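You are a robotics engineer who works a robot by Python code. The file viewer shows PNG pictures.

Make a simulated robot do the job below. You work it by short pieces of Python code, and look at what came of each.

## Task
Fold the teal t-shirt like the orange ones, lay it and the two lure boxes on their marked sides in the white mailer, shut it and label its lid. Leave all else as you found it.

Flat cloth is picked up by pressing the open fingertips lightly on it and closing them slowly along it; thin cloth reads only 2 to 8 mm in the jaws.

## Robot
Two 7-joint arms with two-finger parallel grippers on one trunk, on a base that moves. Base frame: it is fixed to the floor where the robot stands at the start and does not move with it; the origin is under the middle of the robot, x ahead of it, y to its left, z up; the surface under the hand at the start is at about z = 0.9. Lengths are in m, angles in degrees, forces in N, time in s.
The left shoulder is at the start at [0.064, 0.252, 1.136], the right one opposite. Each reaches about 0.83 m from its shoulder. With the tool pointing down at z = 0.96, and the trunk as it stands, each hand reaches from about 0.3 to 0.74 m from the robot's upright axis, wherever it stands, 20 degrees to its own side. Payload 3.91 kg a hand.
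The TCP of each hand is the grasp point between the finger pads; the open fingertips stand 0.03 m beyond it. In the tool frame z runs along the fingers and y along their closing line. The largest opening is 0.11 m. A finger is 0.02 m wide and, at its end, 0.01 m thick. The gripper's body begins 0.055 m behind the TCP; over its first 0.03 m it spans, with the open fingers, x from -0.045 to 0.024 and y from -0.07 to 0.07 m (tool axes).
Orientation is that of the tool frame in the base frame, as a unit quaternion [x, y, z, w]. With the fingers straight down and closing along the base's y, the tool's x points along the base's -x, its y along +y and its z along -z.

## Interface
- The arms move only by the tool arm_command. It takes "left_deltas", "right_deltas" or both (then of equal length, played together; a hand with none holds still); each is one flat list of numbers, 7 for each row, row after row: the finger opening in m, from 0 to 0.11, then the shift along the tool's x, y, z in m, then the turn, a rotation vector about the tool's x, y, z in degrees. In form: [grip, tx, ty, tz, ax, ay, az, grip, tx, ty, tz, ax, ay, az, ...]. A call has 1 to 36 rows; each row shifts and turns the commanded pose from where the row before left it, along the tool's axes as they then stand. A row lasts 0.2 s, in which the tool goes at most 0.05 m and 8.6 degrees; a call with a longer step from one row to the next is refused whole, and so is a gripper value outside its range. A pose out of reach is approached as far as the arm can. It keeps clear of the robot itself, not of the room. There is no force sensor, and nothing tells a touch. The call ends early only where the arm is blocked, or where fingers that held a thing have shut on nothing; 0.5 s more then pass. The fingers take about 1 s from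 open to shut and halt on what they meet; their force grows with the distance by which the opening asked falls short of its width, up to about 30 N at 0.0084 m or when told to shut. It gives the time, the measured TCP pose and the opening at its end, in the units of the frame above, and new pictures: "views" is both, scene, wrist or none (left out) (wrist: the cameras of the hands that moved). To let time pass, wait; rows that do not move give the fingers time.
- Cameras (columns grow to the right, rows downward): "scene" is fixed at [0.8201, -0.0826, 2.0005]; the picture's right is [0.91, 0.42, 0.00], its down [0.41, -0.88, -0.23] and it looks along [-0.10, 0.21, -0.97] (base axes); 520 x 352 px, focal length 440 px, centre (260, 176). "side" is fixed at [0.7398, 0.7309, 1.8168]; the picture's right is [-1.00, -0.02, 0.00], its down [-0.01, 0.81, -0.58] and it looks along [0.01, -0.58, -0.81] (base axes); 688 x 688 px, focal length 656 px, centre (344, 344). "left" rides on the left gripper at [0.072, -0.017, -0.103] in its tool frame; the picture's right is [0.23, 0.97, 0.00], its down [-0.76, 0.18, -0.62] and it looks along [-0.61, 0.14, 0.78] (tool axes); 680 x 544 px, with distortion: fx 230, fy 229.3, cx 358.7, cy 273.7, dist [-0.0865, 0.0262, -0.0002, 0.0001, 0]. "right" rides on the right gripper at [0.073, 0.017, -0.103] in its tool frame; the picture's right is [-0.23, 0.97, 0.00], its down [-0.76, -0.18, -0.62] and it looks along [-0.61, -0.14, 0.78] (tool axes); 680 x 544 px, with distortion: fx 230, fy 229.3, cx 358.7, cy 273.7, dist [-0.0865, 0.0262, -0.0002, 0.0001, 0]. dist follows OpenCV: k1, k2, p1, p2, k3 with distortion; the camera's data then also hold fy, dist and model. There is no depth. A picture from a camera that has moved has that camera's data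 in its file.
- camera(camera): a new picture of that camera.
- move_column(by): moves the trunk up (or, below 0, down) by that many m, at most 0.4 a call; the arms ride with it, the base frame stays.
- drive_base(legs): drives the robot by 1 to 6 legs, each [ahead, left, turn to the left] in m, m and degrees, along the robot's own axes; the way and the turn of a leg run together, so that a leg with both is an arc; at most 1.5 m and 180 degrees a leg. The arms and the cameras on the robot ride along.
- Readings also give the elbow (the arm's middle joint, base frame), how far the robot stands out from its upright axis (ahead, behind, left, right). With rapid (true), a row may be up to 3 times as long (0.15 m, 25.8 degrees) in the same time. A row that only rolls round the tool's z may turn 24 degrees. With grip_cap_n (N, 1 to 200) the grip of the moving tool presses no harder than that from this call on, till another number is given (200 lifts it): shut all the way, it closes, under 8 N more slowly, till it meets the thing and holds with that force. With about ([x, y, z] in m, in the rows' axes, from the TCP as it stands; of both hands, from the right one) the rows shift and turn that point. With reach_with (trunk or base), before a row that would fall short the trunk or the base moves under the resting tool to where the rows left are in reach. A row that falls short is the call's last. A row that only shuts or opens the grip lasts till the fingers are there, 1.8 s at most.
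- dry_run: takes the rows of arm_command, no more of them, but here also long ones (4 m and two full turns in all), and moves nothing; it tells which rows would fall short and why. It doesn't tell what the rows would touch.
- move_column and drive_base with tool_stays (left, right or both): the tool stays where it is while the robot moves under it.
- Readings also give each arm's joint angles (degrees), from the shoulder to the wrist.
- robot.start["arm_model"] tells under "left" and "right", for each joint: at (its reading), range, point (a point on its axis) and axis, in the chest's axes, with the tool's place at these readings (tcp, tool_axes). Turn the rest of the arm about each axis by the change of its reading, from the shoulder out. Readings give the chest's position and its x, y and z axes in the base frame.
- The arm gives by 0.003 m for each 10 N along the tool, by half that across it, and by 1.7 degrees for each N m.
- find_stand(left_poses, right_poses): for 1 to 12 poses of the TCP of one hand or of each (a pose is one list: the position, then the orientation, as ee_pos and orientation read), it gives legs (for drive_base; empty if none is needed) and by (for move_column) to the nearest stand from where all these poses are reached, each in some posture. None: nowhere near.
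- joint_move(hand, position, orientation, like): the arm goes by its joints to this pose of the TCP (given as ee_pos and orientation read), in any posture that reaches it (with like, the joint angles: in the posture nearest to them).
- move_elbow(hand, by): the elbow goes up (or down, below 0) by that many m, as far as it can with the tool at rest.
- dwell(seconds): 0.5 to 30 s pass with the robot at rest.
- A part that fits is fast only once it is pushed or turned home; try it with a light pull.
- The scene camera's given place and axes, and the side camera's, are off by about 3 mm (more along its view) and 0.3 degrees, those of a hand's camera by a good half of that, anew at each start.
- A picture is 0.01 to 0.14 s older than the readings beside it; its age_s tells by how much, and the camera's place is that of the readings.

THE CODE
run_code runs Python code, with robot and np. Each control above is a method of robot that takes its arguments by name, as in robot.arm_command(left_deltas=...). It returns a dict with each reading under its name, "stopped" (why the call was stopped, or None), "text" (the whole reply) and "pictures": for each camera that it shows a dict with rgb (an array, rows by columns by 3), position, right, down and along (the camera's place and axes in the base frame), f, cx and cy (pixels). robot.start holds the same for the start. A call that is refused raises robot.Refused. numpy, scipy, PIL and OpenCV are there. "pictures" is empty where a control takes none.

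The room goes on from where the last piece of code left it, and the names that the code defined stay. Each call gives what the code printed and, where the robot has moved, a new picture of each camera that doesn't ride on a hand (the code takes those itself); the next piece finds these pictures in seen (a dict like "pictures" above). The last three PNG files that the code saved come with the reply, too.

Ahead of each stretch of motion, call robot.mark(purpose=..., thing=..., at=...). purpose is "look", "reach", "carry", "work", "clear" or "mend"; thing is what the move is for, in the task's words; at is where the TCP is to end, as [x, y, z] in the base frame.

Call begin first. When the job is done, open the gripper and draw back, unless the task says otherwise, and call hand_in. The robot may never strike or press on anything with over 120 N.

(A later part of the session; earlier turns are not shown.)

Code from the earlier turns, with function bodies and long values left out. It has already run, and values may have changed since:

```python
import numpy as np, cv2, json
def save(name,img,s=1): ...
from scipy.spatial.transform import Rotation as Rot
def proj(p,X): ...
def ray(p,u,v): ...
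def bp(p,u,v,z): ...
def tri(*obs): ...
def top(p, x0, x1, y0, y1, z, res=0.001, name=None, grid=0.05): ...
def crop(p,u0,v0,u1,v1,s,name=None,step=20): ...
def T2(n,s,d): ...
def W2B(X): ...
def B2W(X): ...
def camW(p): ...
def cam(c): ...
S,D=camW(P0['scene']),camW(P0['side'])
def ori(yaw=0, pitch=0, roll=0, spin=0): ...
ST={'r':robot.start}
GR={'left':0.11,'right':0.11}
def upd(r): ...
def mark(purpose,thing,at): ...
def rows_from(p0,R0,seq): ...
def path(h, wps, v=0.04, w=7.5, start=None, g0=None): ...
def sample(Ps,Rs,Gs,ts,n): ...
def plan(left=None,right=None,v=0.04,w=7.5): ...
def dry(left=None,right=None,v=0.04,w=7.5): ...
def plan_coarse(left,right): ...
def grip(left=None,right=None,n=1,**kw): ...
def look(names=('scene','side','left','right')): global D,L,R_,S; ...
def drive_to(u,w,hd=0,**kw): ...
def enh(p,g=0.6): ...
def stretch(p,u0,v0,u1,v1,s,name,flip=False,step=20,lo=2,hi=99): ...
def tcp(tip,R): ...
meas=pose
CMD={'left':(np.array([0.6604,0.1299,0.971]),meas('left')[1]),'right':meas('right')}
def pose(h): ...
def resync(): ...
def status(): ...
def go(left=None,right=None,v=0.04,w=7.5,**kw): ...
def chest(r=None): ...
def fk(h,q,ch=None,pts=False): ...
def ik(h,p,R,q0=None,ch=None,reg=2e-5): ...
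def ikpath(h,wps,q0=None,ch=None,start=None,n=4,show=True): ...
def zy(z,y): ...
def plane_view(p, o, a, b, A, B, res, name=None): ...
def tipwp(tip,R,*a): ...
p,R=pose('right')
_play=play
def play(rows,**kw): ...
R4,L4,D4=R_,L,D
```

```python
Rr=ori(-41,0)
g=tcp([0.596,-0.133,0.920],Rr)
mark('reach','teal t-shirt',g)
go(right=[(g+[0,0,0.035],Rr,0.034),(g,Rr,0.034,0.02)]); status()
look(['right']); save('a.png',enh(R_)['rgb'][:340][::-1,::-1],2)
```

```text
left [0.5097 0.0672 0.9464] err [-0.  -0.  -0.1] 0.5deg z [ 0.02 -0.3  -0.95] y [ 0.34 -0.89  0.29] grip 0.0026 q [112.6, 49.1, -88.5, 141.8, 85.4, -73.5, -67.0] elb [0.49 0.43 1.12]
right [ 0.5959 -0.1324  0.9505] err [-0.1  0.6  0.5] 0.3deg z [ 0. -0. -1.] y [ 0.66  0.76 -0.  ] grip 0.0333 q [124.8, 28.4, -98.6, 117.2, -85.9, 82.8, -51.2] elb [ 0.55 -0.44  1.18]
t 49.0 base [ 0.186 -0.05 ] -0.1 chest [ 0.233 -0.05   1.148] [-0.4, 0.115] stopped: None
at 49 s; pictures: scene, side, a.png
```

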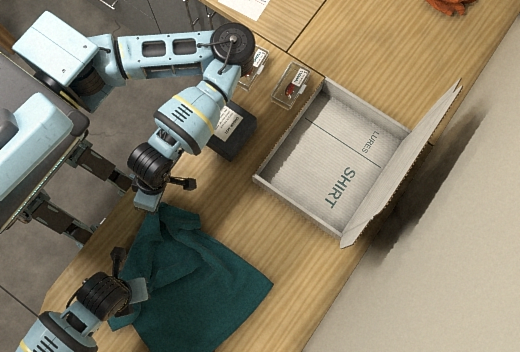

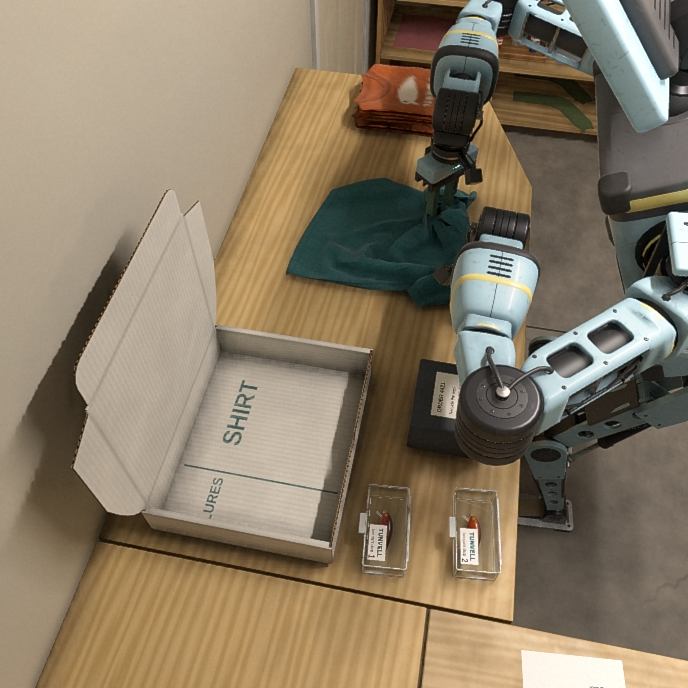

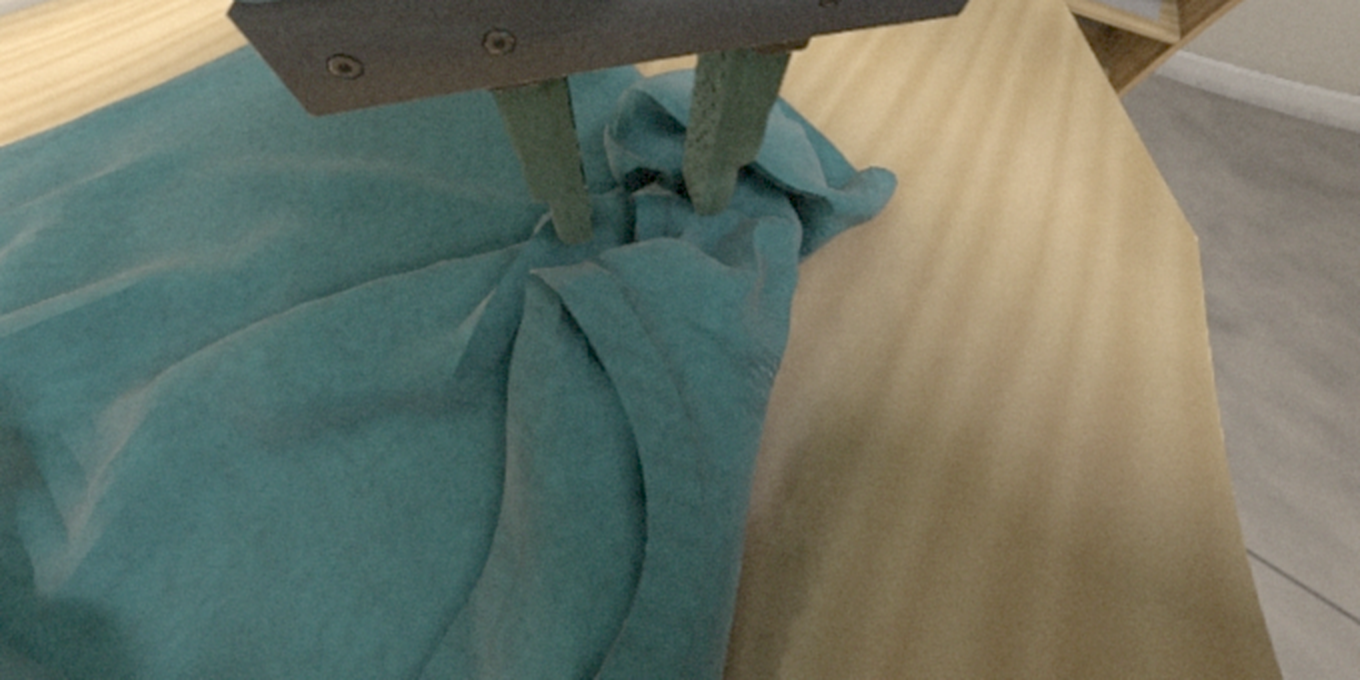

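```python
go(right=[(g+[0,0,-0.004],Rr,0.03)]); grip(right=0); status()
look(['right']); save('a.png',enh(R_)['rgb'][:340][::-1,::-1],2)
mark('work','teal t-shirt',[0.6,-0.05,1.04])
Lw=[tipwp([0.58,0.058,1.02],ori(-60,25,0,-105))]
Rw=[tipwp([0.585,-0.165,1.02],ori(20,20,0,-95))]
ikpath('right',Rw)
go(Lw,Rw,v=0.025); status()
look()
save('b.png',enh(R_)['rgb'][:340][::-1,::-1],2);save('c.png',enh(L)['rgb'][:340],2)
```

```text
left [0.5097 0.0672 0.9457] err [-0.  -0.  -0.8] 0.5deg z [ 0.01 -0.3  -0.95] y [ 0.34 -0.9   0.29] grip 0.0026 q [112.6, 49.1, -88.6, 141.7, 85.4, -73.5, -67.0] elb [0.49 0.43 1.12]
right [ 0.5959 -0.1326  0.9463] err [-0.1  0.4  0.3] 0.3deg z [ 0. -0. -1.] y [ 0.66  0.76 -0.  ] grip 0.0029 q [124.3, 28.3, -98.9, 117.2, -86.5, 82.6, -51.2] elb [ 0.55 -0.44  1.18]
t 51.0 base [ 0.186 -0.05 ] -0.1 chest [ 0.232 -0.05   1.148] [-0.4, 0.115] stopped: None
right [ 0.575 -0.169  1.048] [135.  41. -90. 135. -91.  83. -10.] err 0.000 0.0 elb [ 0.51 -0.5   1.22]
left [0.5735 0.0682 1.0467] err [-0.2 -0.8 -0.5] 0.4deg z [ 0.21 -0.36 -0.91] y [ 0.22 -0.89  0.4 ] grip 0.0026 q [122.0, 50.0, -78.0, 135.3, 92.4, -76.7, -77.6] elb [0.49 0.44 1.17]
right [ 0.5751 -0.1675  1.0486] err [-0.2  1.   0.4] 0.4deg z [ 0.33  0.11 -0.94] y [0.91 0.24 0.35] grip 0.0029 q [136.5, 40.8, -91.0, 135.3, -90.6, 82.8, -9.5] elb [ 0.5  -0.5   1.23]
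t 52.8 base [ 0.186 -0.05 ] -0.1 chest [ 0.233 -0.05   1.146] [-0.4, 0.115] stopped: None
at 53 s; pictures: scene, side, a.png, b.png, c.png
```

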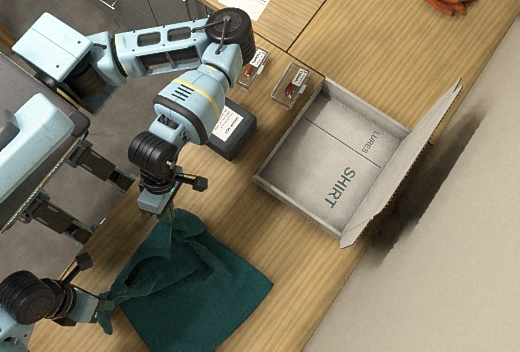

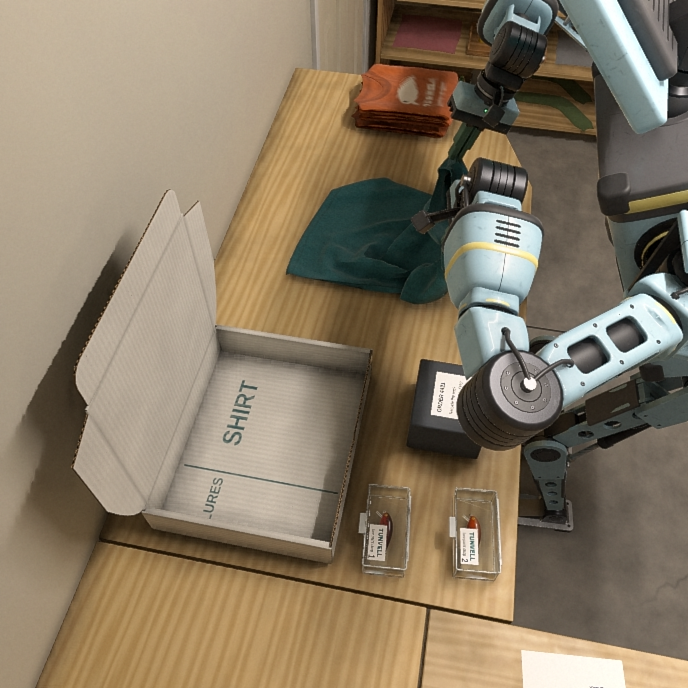

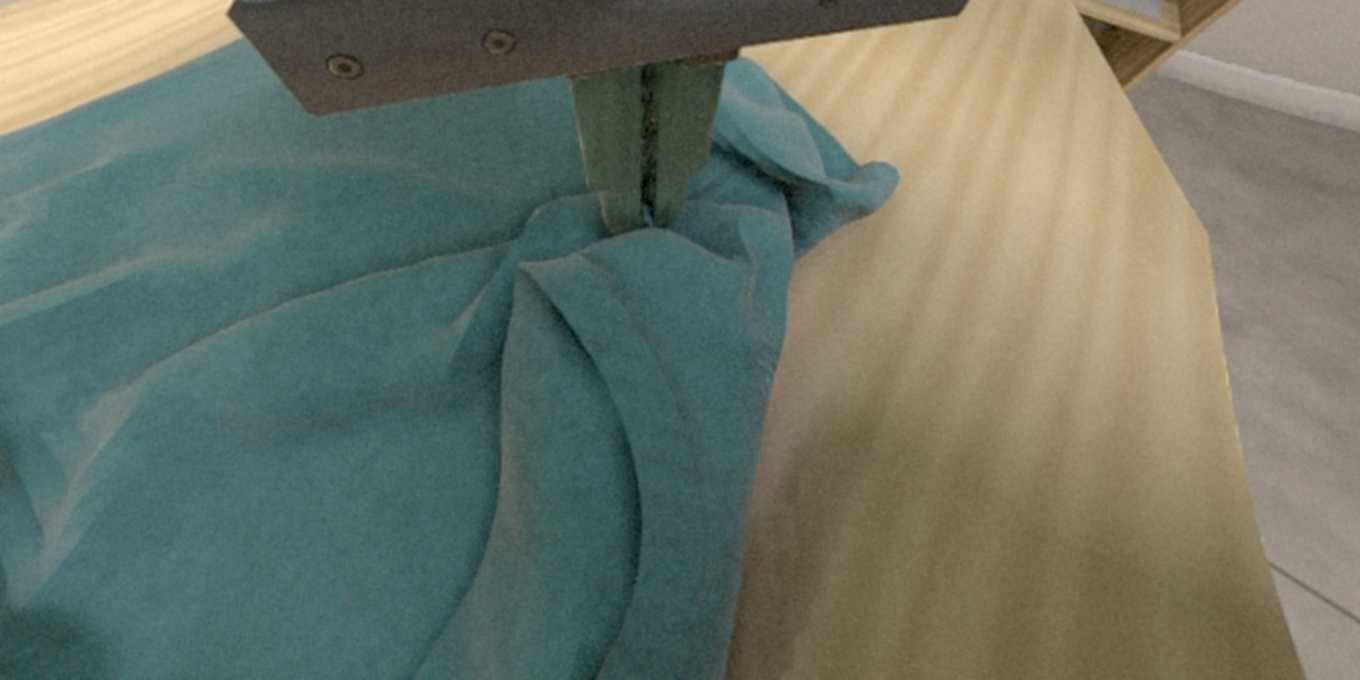

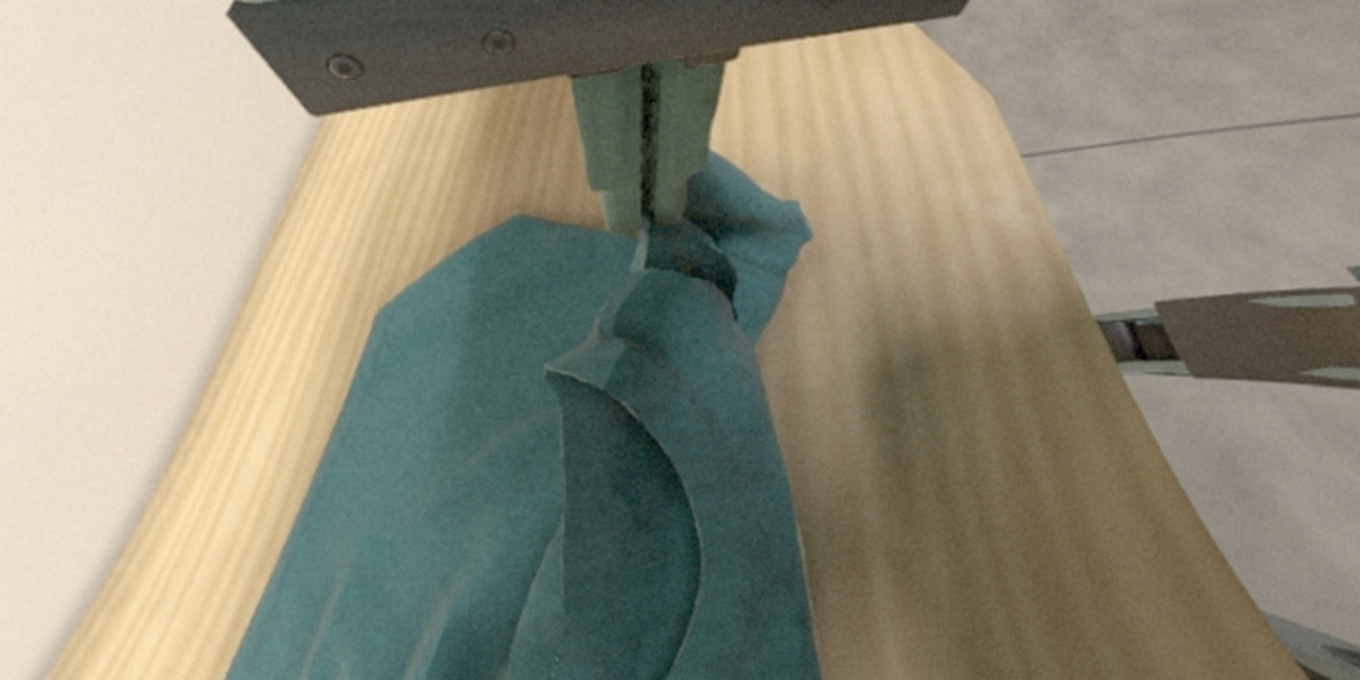

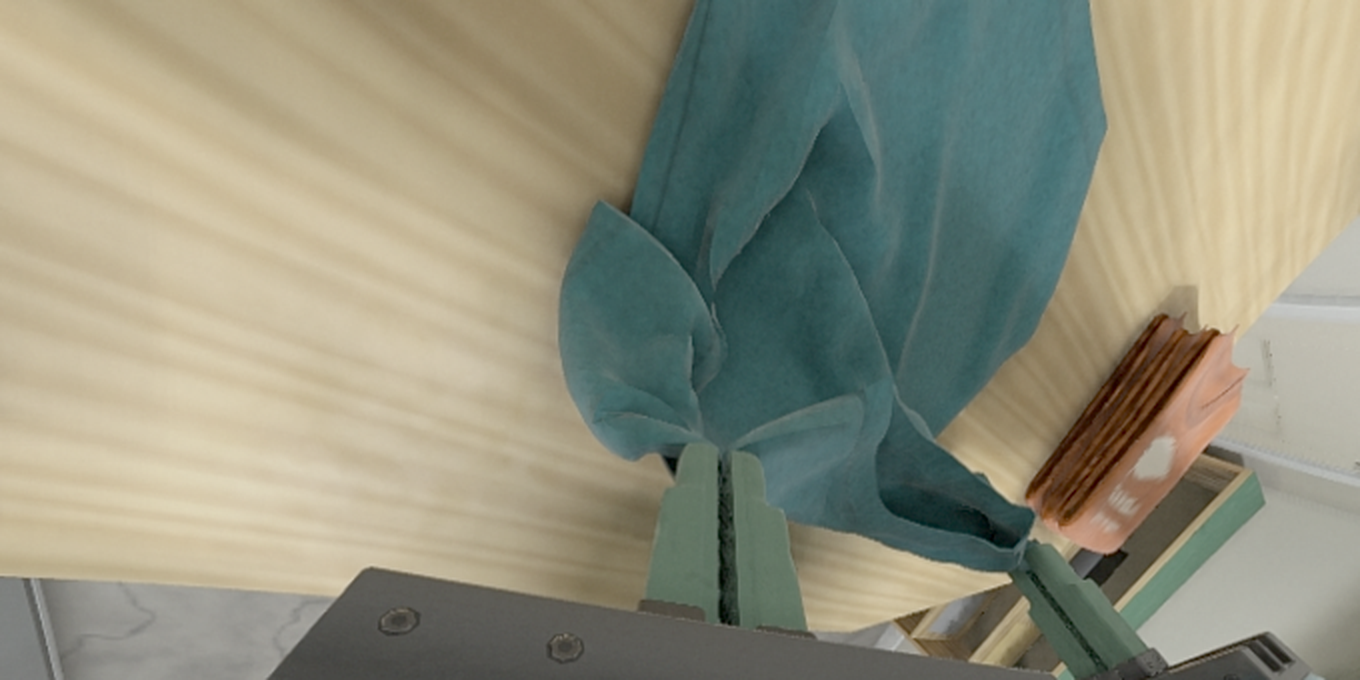

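```python
Lw=[tipwp([0.70,0.058,1.19],ori(-30,45,0,-140)),tipwp([0.85,0.058,1.30],ori(-15,62,0,-160)),tipwp([0.925,0.058,1.305],ori(-15,62,0,-160))]
Rw=[tipwp([0.70,-0.17,1.20],ori(20,42,0,-100)),tipwp([0.85,-0.172,1.31],ori(15,60,0,-100)),tipwp([0.925,-0.172,1.315],ori(15,60,0,-100))]
dry(Lw,Rw,v=0.03)
mark('work','teal t-shirt',[0.9,-0.057,1.32])
go(Lw,Rw,v=0.03); status()
look()
save('a.png',enh(R_)['rgb'][::-1,::-1],1.6)
save('b.png',enh(L)['rgb'][:340],1.6)
crop(enh(D),160,0,440,300,4,'c.png')
```

```text
16 rows: every row is in reach
left [0.8974 0.063  1.319 ] err [-2.  -1.9 -0.1] 0.4deg z [ 0.86 -0.23 -0.46] y [-0.09 -0.95  0.3 ] grip 0.0026 q [139.4, 22.4, -77.5, 68.5, 67.1, -64.9, -123.8] elb [0.54 0.3  1.26]
right [ 0.8986 -0.1759  1.3312] err [-1.3  2.8  1.2] 0.2deg z [ 0.84  0.23 -0.5 ] y [ 0.52 -0.04  0.85] grip 0.0027 q [143.6, 21.8, -82.2, 63.6, -104.8, 64.0, -48.0] elb [ 0.53 -0.4   1.28]
t 57.2 base [ 0.185 -0.05 ] -0.1 chest [ 0.233 -0.05   1.145] [-0.4, 0.115] stopped: None
at 58 s; pictures: scene, side, a.png, b.png, c.png
```

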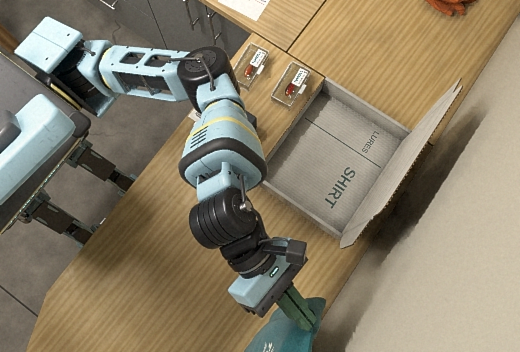

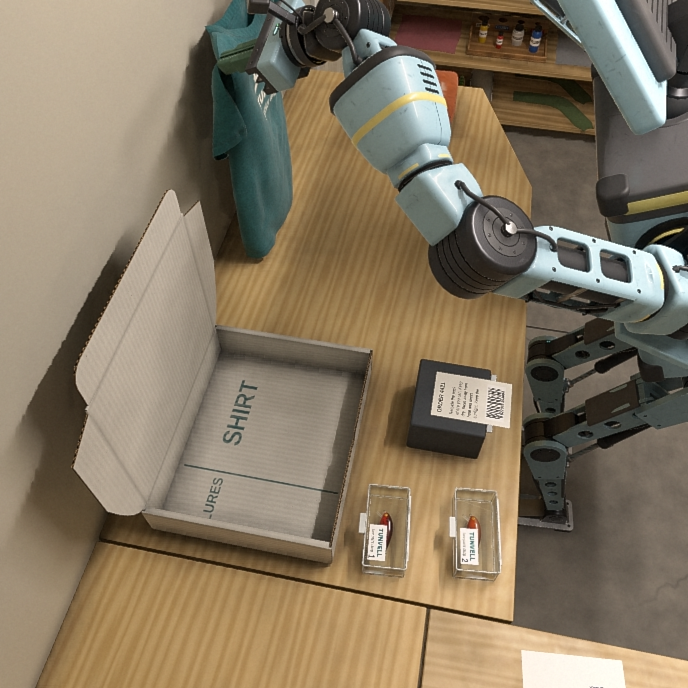

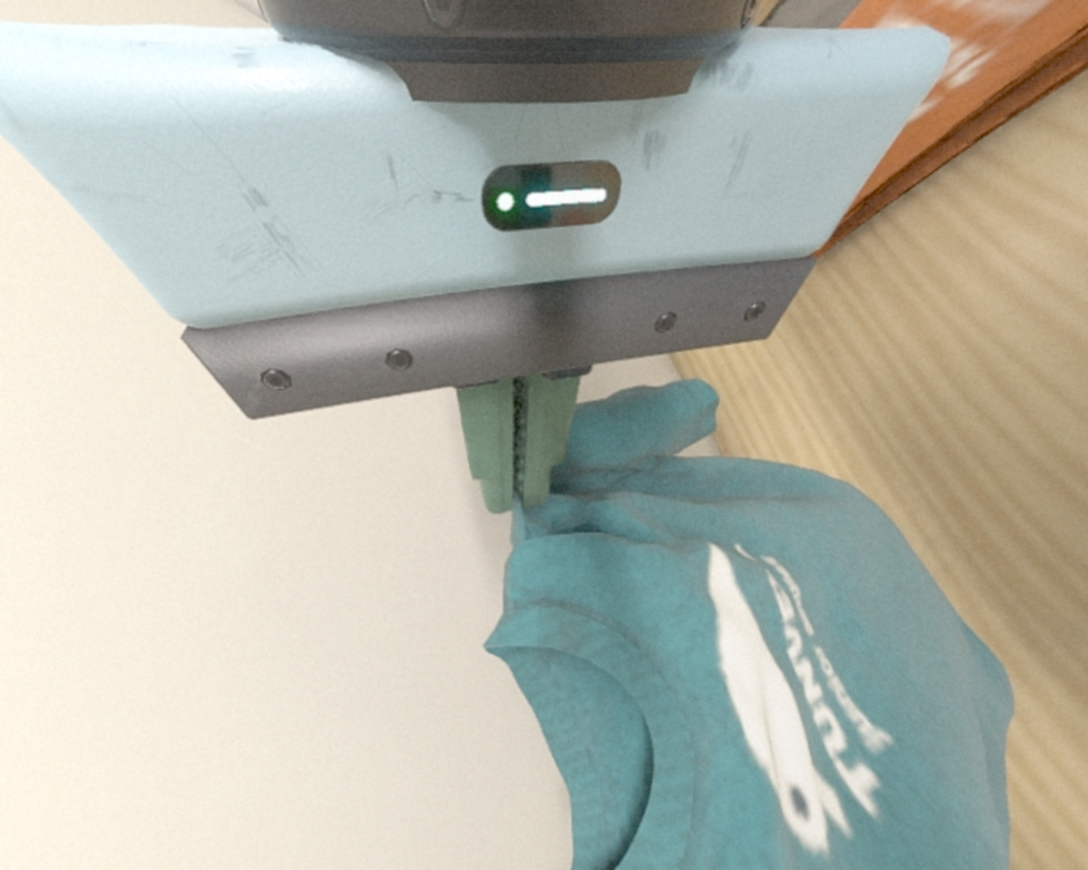

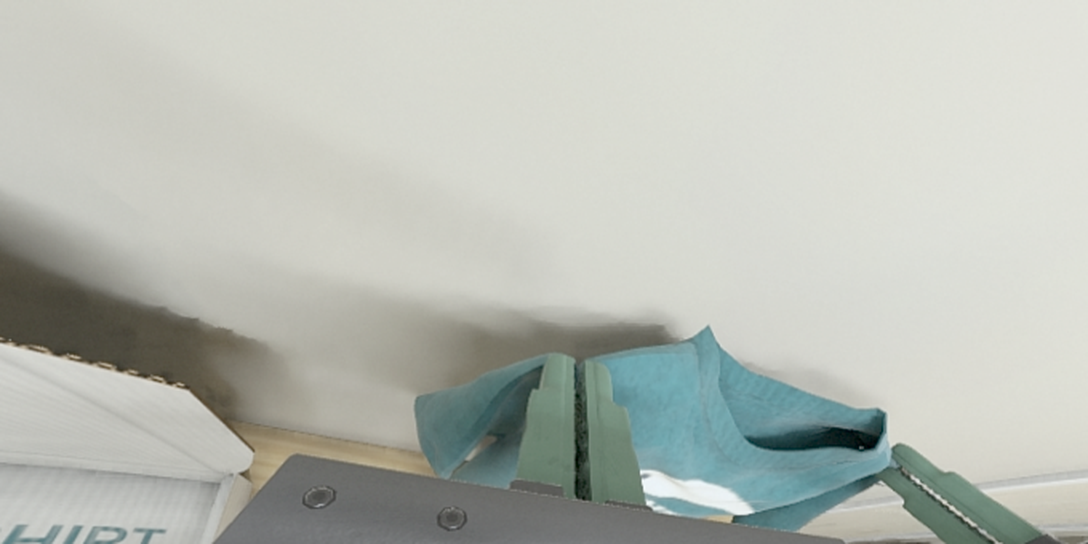

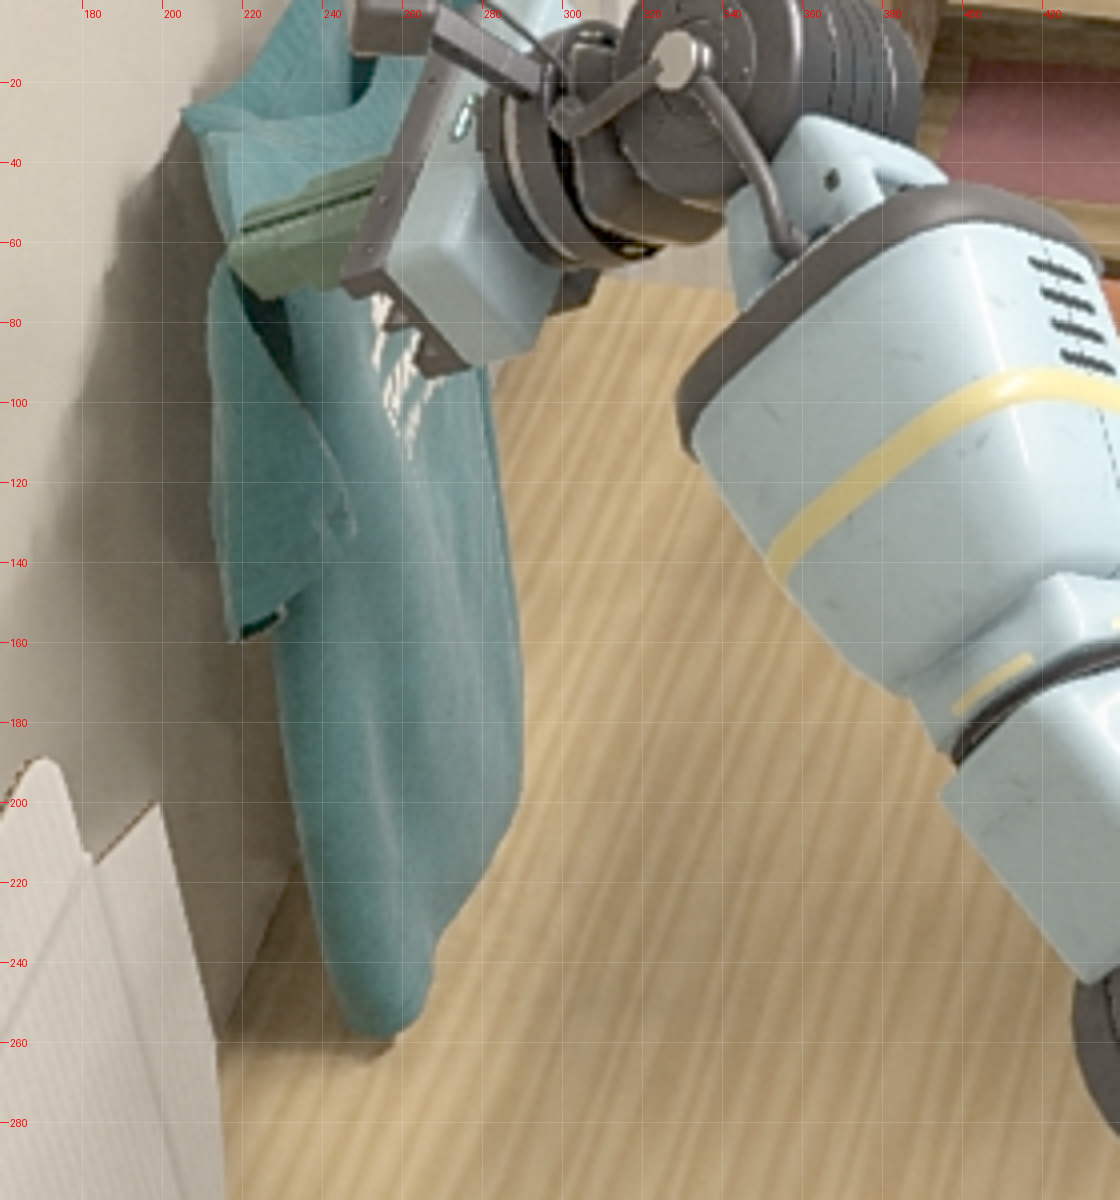

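```python
plane_view(enh(R_),[0.925,0.2,1.40],[0,-1,0],[0,0,-1],0.5,0.55,0.0006,'a.png')
print(tri((R_,679-485/1.6,543-646/1.6),(L,884/1.6,410/1.6)))
print(bp(D,255,262,0.9))
```

```text
(array([ 0.935 , -0.1178,  1.3435]), [9.2, 6.2])
[0.92603814 0.05100821 0.9       ]
at 58 s; pictures: a.png
```

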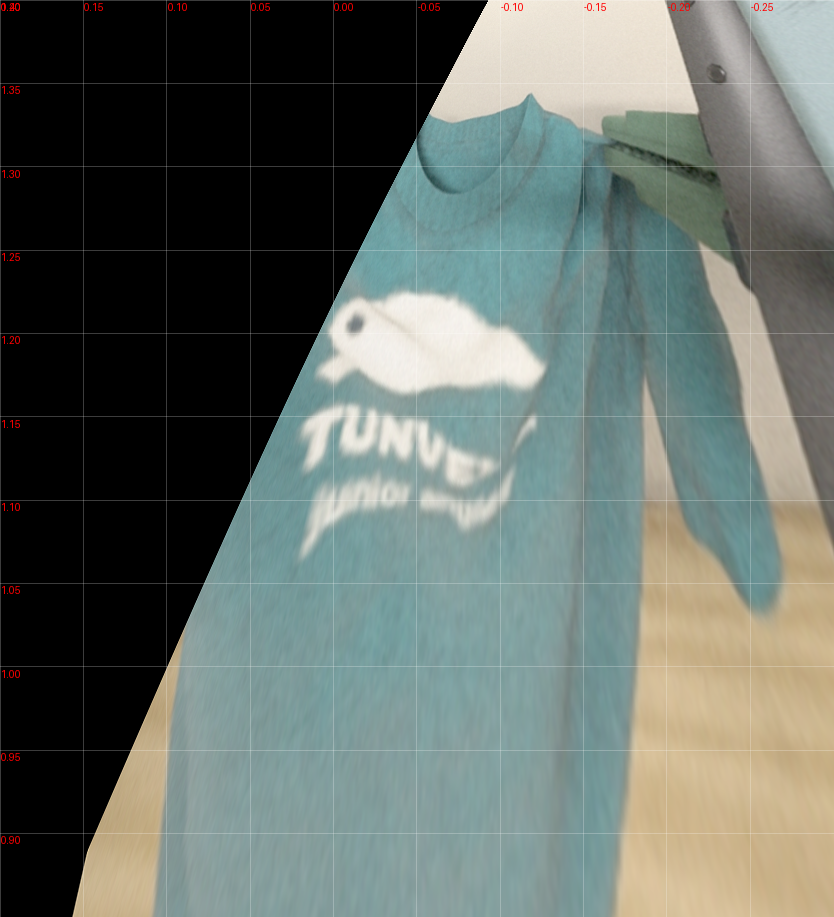

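```python
Lw=[tipwp([0.87,0.062,1.28],ori(-15,60,0,-160)),tipwp([0.72,0.064,1.135],ori(-30,45,0,-140)),tipwp([0.59,0.064,1.005],ori(-60,28,0,-105)),tipwp([0.51,0.064,0.915],ori(-88,18,0,-72))]
Rw=[tipwp([0.87,-0.175,1.29],ori(15,58,0,-100)),tipwp([0.72,-0.176,1.145],ori(30,42,0,-118)),tipwp([0.585,-0.176,1.01],ori(65,24,0,-152)),tipwp([0.505,-0.176,0.915],ori(100,15,0,-188))]
ikpath('left',Lw);ikpath('right',Rw); r=dry(Lw,Rw,v=0.03)
if 'every row' in r['text']:
    mark('work','teal t-shirt',[0.51,-0.055,0.945])
    go(Lw,Rw,v=0.03); status()
    look()
    top(enh(S),0.38,1.0,-0.35,0.3,0.905,0.0007,'a.png')
    save('b.png',enh(R_)['rgb'][:340][::-1,::-1],2);save('c.png',enh(L)['rgb'][:340],2)
```

```text
left [0.845 0.069 1.295] [ 139.   30.  -78.   85.   67.  -70. -115.] err 0.000 0.0 elb [0.53 0.34 1.26]
left [0.702 0.075 1.156] [133.  47. -79. 120.  78. -72. -92.] err 0.000 0.0 elb [0.49 0.42 1.21]
left [0.583 0.076 1.031] [125.  54. -85. 136.  90. -69. -81.] err 0.000 0.0 elb [0.47 0.45 1.17]
left [0.51  0.073 0.944] [117.  51. -93. 142.  87. -70. -68.] err 0.000 0.0 elb [0.49 0.44 1.13]
right [ 0.845 -0.182  1.306] [ 144.   30.  -82.   82. -107.   69.  -38.] err 0.000 0.0 elb [ 0.52 -0.44  1.28]
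right [ 0.703 -0.186  1.167] [139.  47. -84. 117. -95.  71. -17.] err 0.000 0.0 elb [ 0.48 -0.53  1.23]
right [ 0.58  -0.187  1.037] [131.  54. -90. 133. -82.  70. -12.] err 0.000 0.0 elb [ 0.46 -0.55  1.19]
right [ 0.506 -0.184  0.944] [122.  50. -98. 140. -88.  70.  -2.] err 0.000 0.0 elb [ 0.49 -0.54  1.15]
19 rows: every row is in reach
left [0.5097 0.0731 0.9432] err [ 0.1 -0.1 -0.3] 0.4deg z [ 0.01 -0.3  -0.95] y [ 0.34 -0.9   0.29] grip 0.0026 q [112.0, 50.5, -87.4, 142.2, 85.8, -74.1, -68.2] elb [0.49 0.44 1.12]
right [ 0.5066 -0.1827  0.9443] err [0.3 0.9 0.3] 0.5deg z [-0.04  0.25 -0.97] y [ 1.    0.04 -0.03] grip 0.0026 q [120.7, 49.6, -95.7, 140.5, -88.3, 71.8, -2.0] elb [ 0.49 -0.54  1.15]
t 64.2 base [ 0.186 -0.05 ] -0.1 chest [ 0.234 -0.05   1.145] [-0.4, 0.115] stopped: None
at 64 s; pictures: scene, side, a.png, b.png, c.png
```

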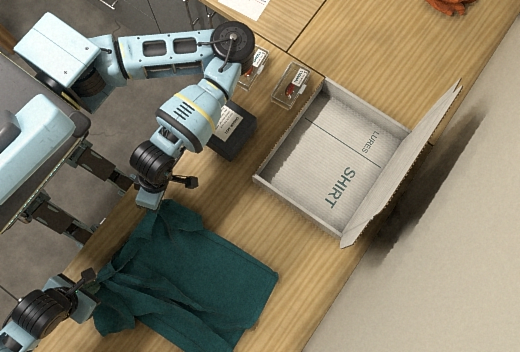

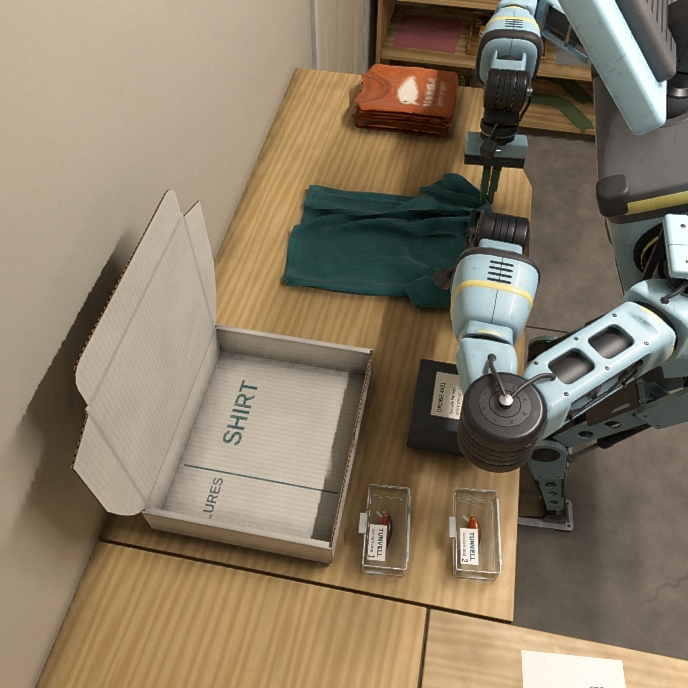

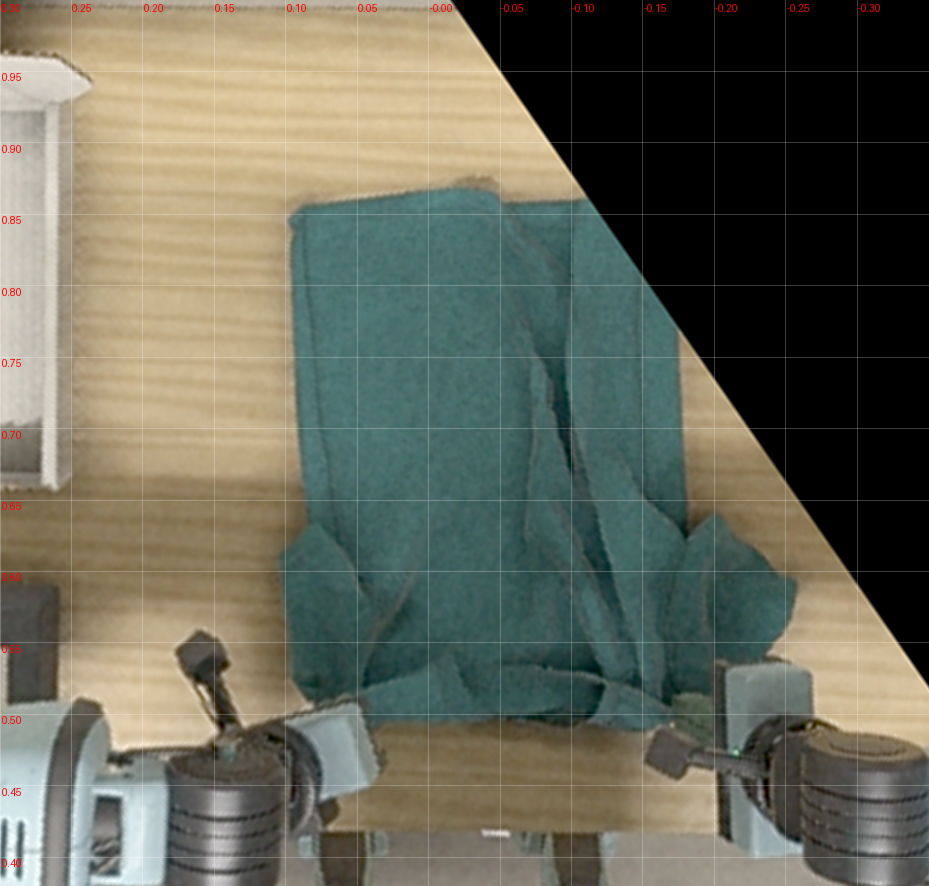

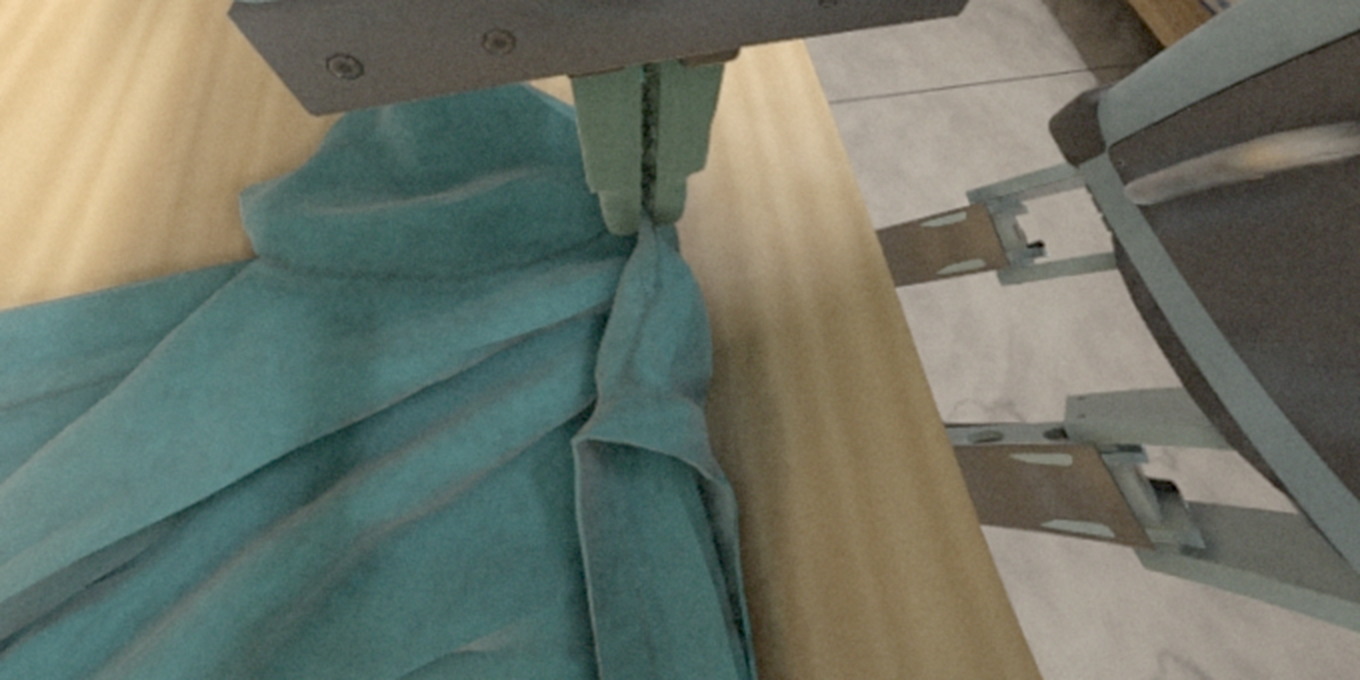

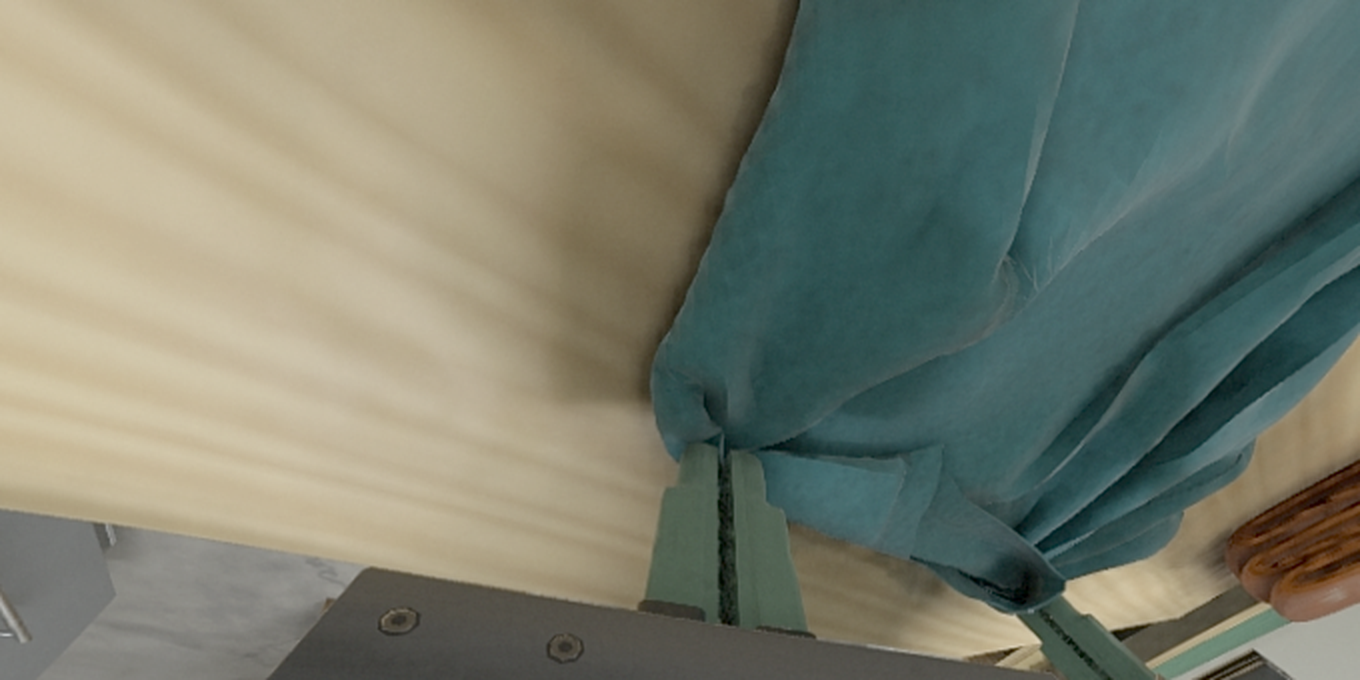

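```python
pl,Rl=pose('left'); pr,Rr=pose('right')
Lw=[(pl+[0.002,0.005,0.035],Rl,0.025),([0.58,0.10,1.05],ori(-60,15,0,-50),0.04)]
Rw=[(pr+[0.002,-0.005,0.035],Rr,0.025),([0.53,-0.10,1.01],ori(100,12,0,-188),0.04)]
r=dry(Lw,Rw,v=0.03)
if 'every row' in r['text']:
    mark('clear','teal t-shirt',[0.53,-0.10,1.01])
    grip(left=0.022,right=0.022)
    go(Lw,Rw,v=0.03); status()
    look()
    top(enh(S),0.38,1.0,-0.35,0.3,0.905,0.0007,'a.png')
    save('b.png',enh(R_)['rgb'][:340][::-1,::-1],2);top(enh(L),0.38,0.8,-0.3,0.25,0.91,0.0005,'c.png')
```

```text
8 rows: every row is in reach
left [0.5797 0.0994 1.0491] err [-0.3 -0.6 -0.9] 0.6deg z [ 0.13 -0.21 -0.97] y [ 0.93 -0.32  0.2 ] grip 0.0405 q [127.2, 49.9, -82.0, 130.4, 99.7, -84.3, -28.0] elb [0.48 0.44 1.18]
right [ 0.5297 -0.0991  1.0097] err [-0.3  0.9 -0.3] 0.3deg z [-0.03  0.2  -0.98] y [ 1.    0.04 -0.03] grip 0.0406 q [128.8, 30.5, -90.5, 128.0, -77.7, 76.2, 4.9] elb [ 0.55 -0.45  1.2 ]
t 67.5 base [ 0.186 -0.05 ] -0.1 chest [ 0.233 -0.05   1.146] [-0.4, 0.115] stopped: None
at 68 s; pictures: scene, side, a.png, b.png, c.png
```

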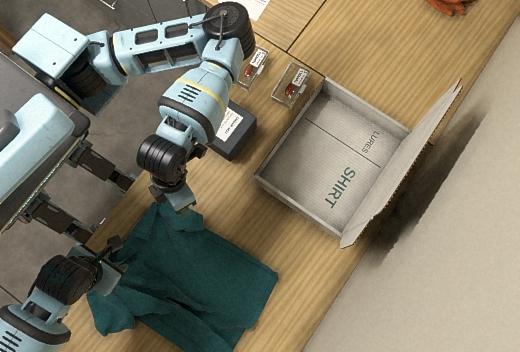

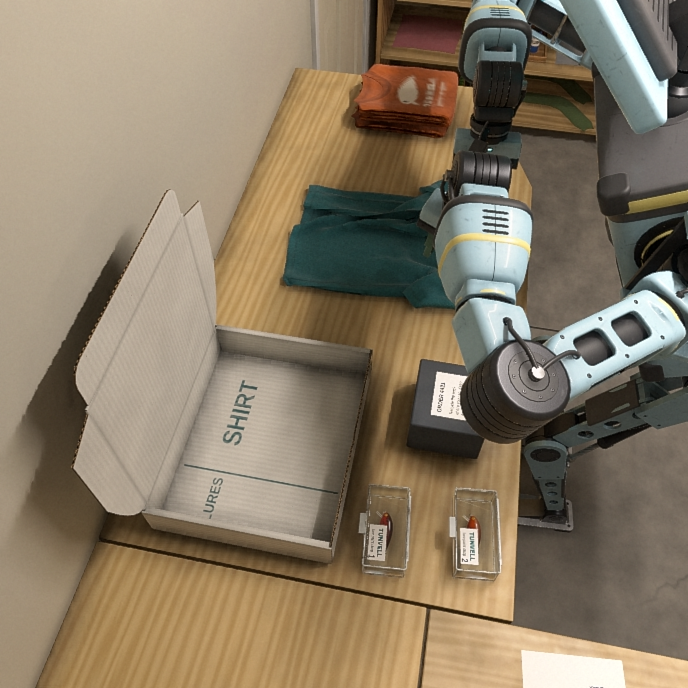

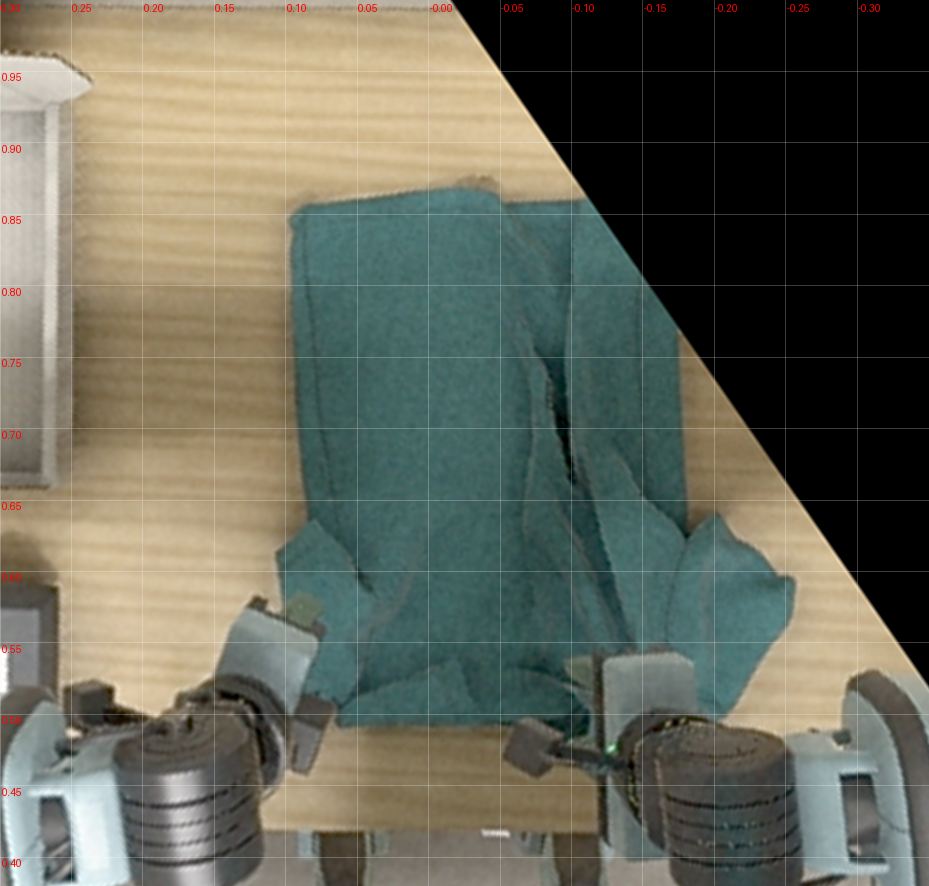

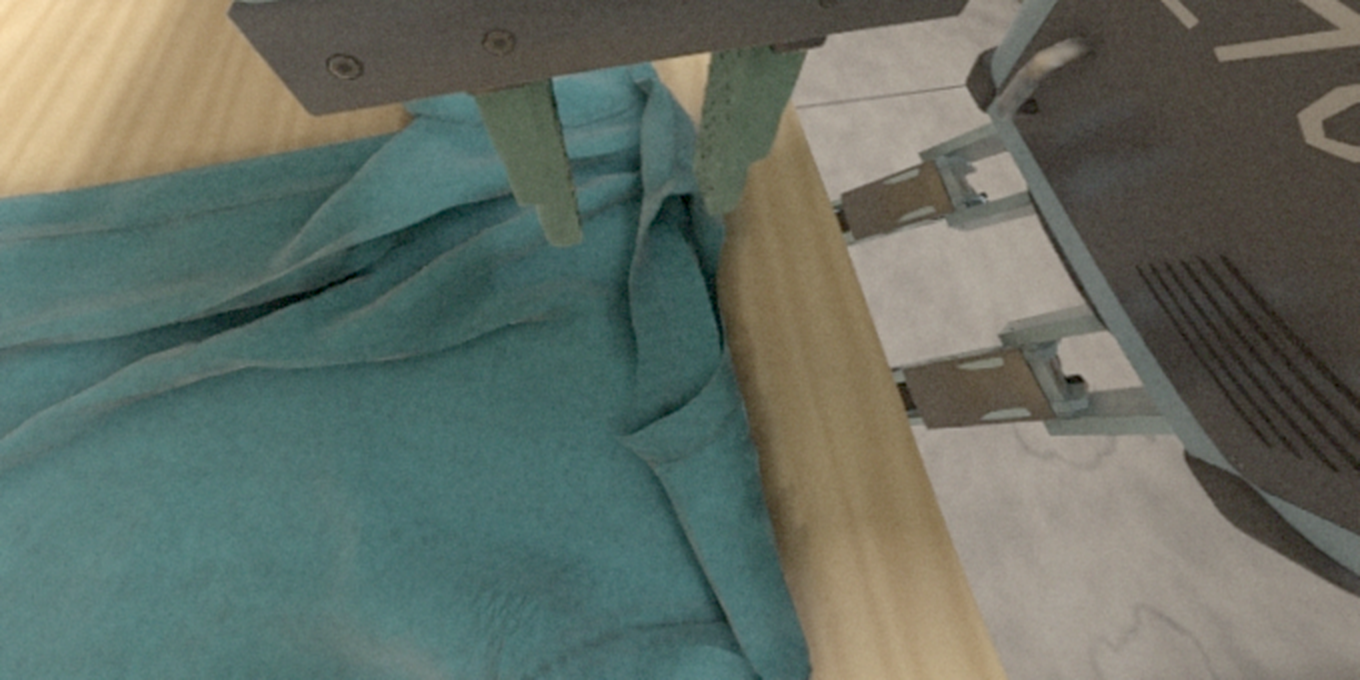

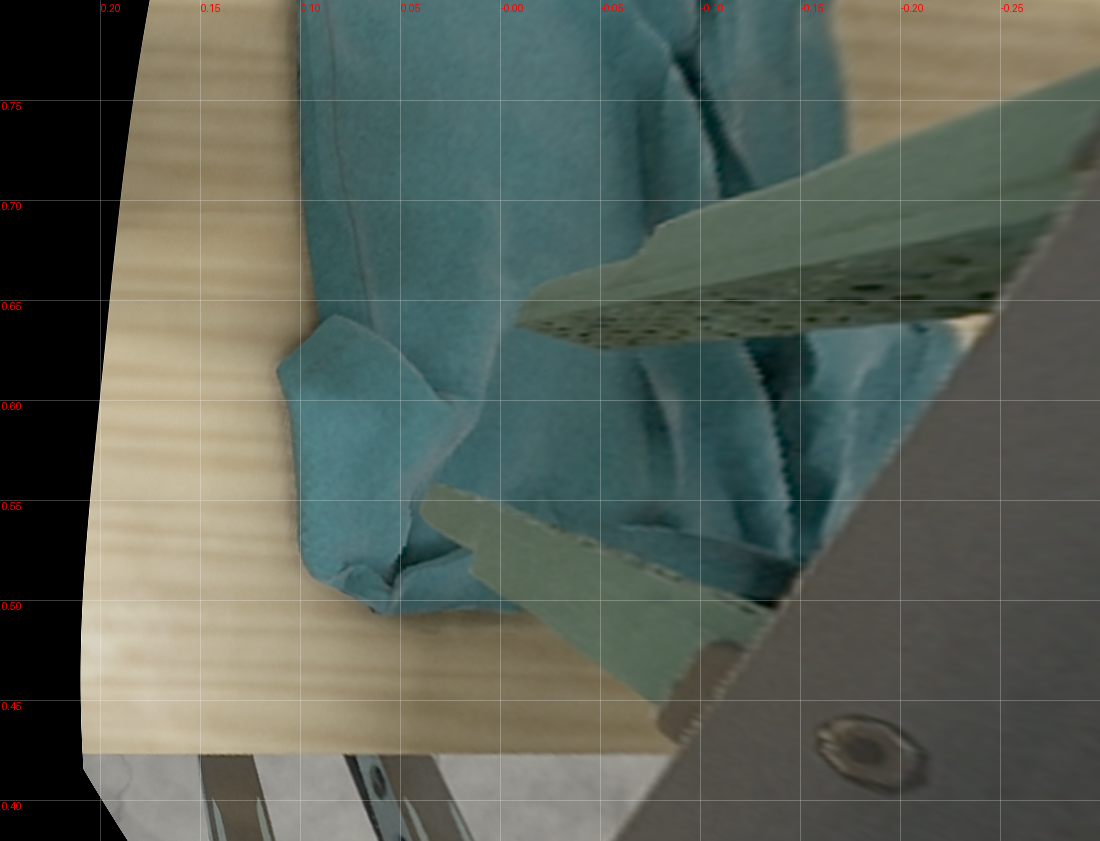

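```python
R5,L5,S5,D5=R_,L,S,D
stretch(R5,300,60,420,330,4,'a.png',False,10)
stretch(S5,85,190,200,320,8,'b.png',False,10)
top(enh(R5),0.44,0.64,-0.22,0.08,0.915,0.0003,'c.png',0.025)
```

```text
at 68 s; pictures: a.png, b.png, c.png
```

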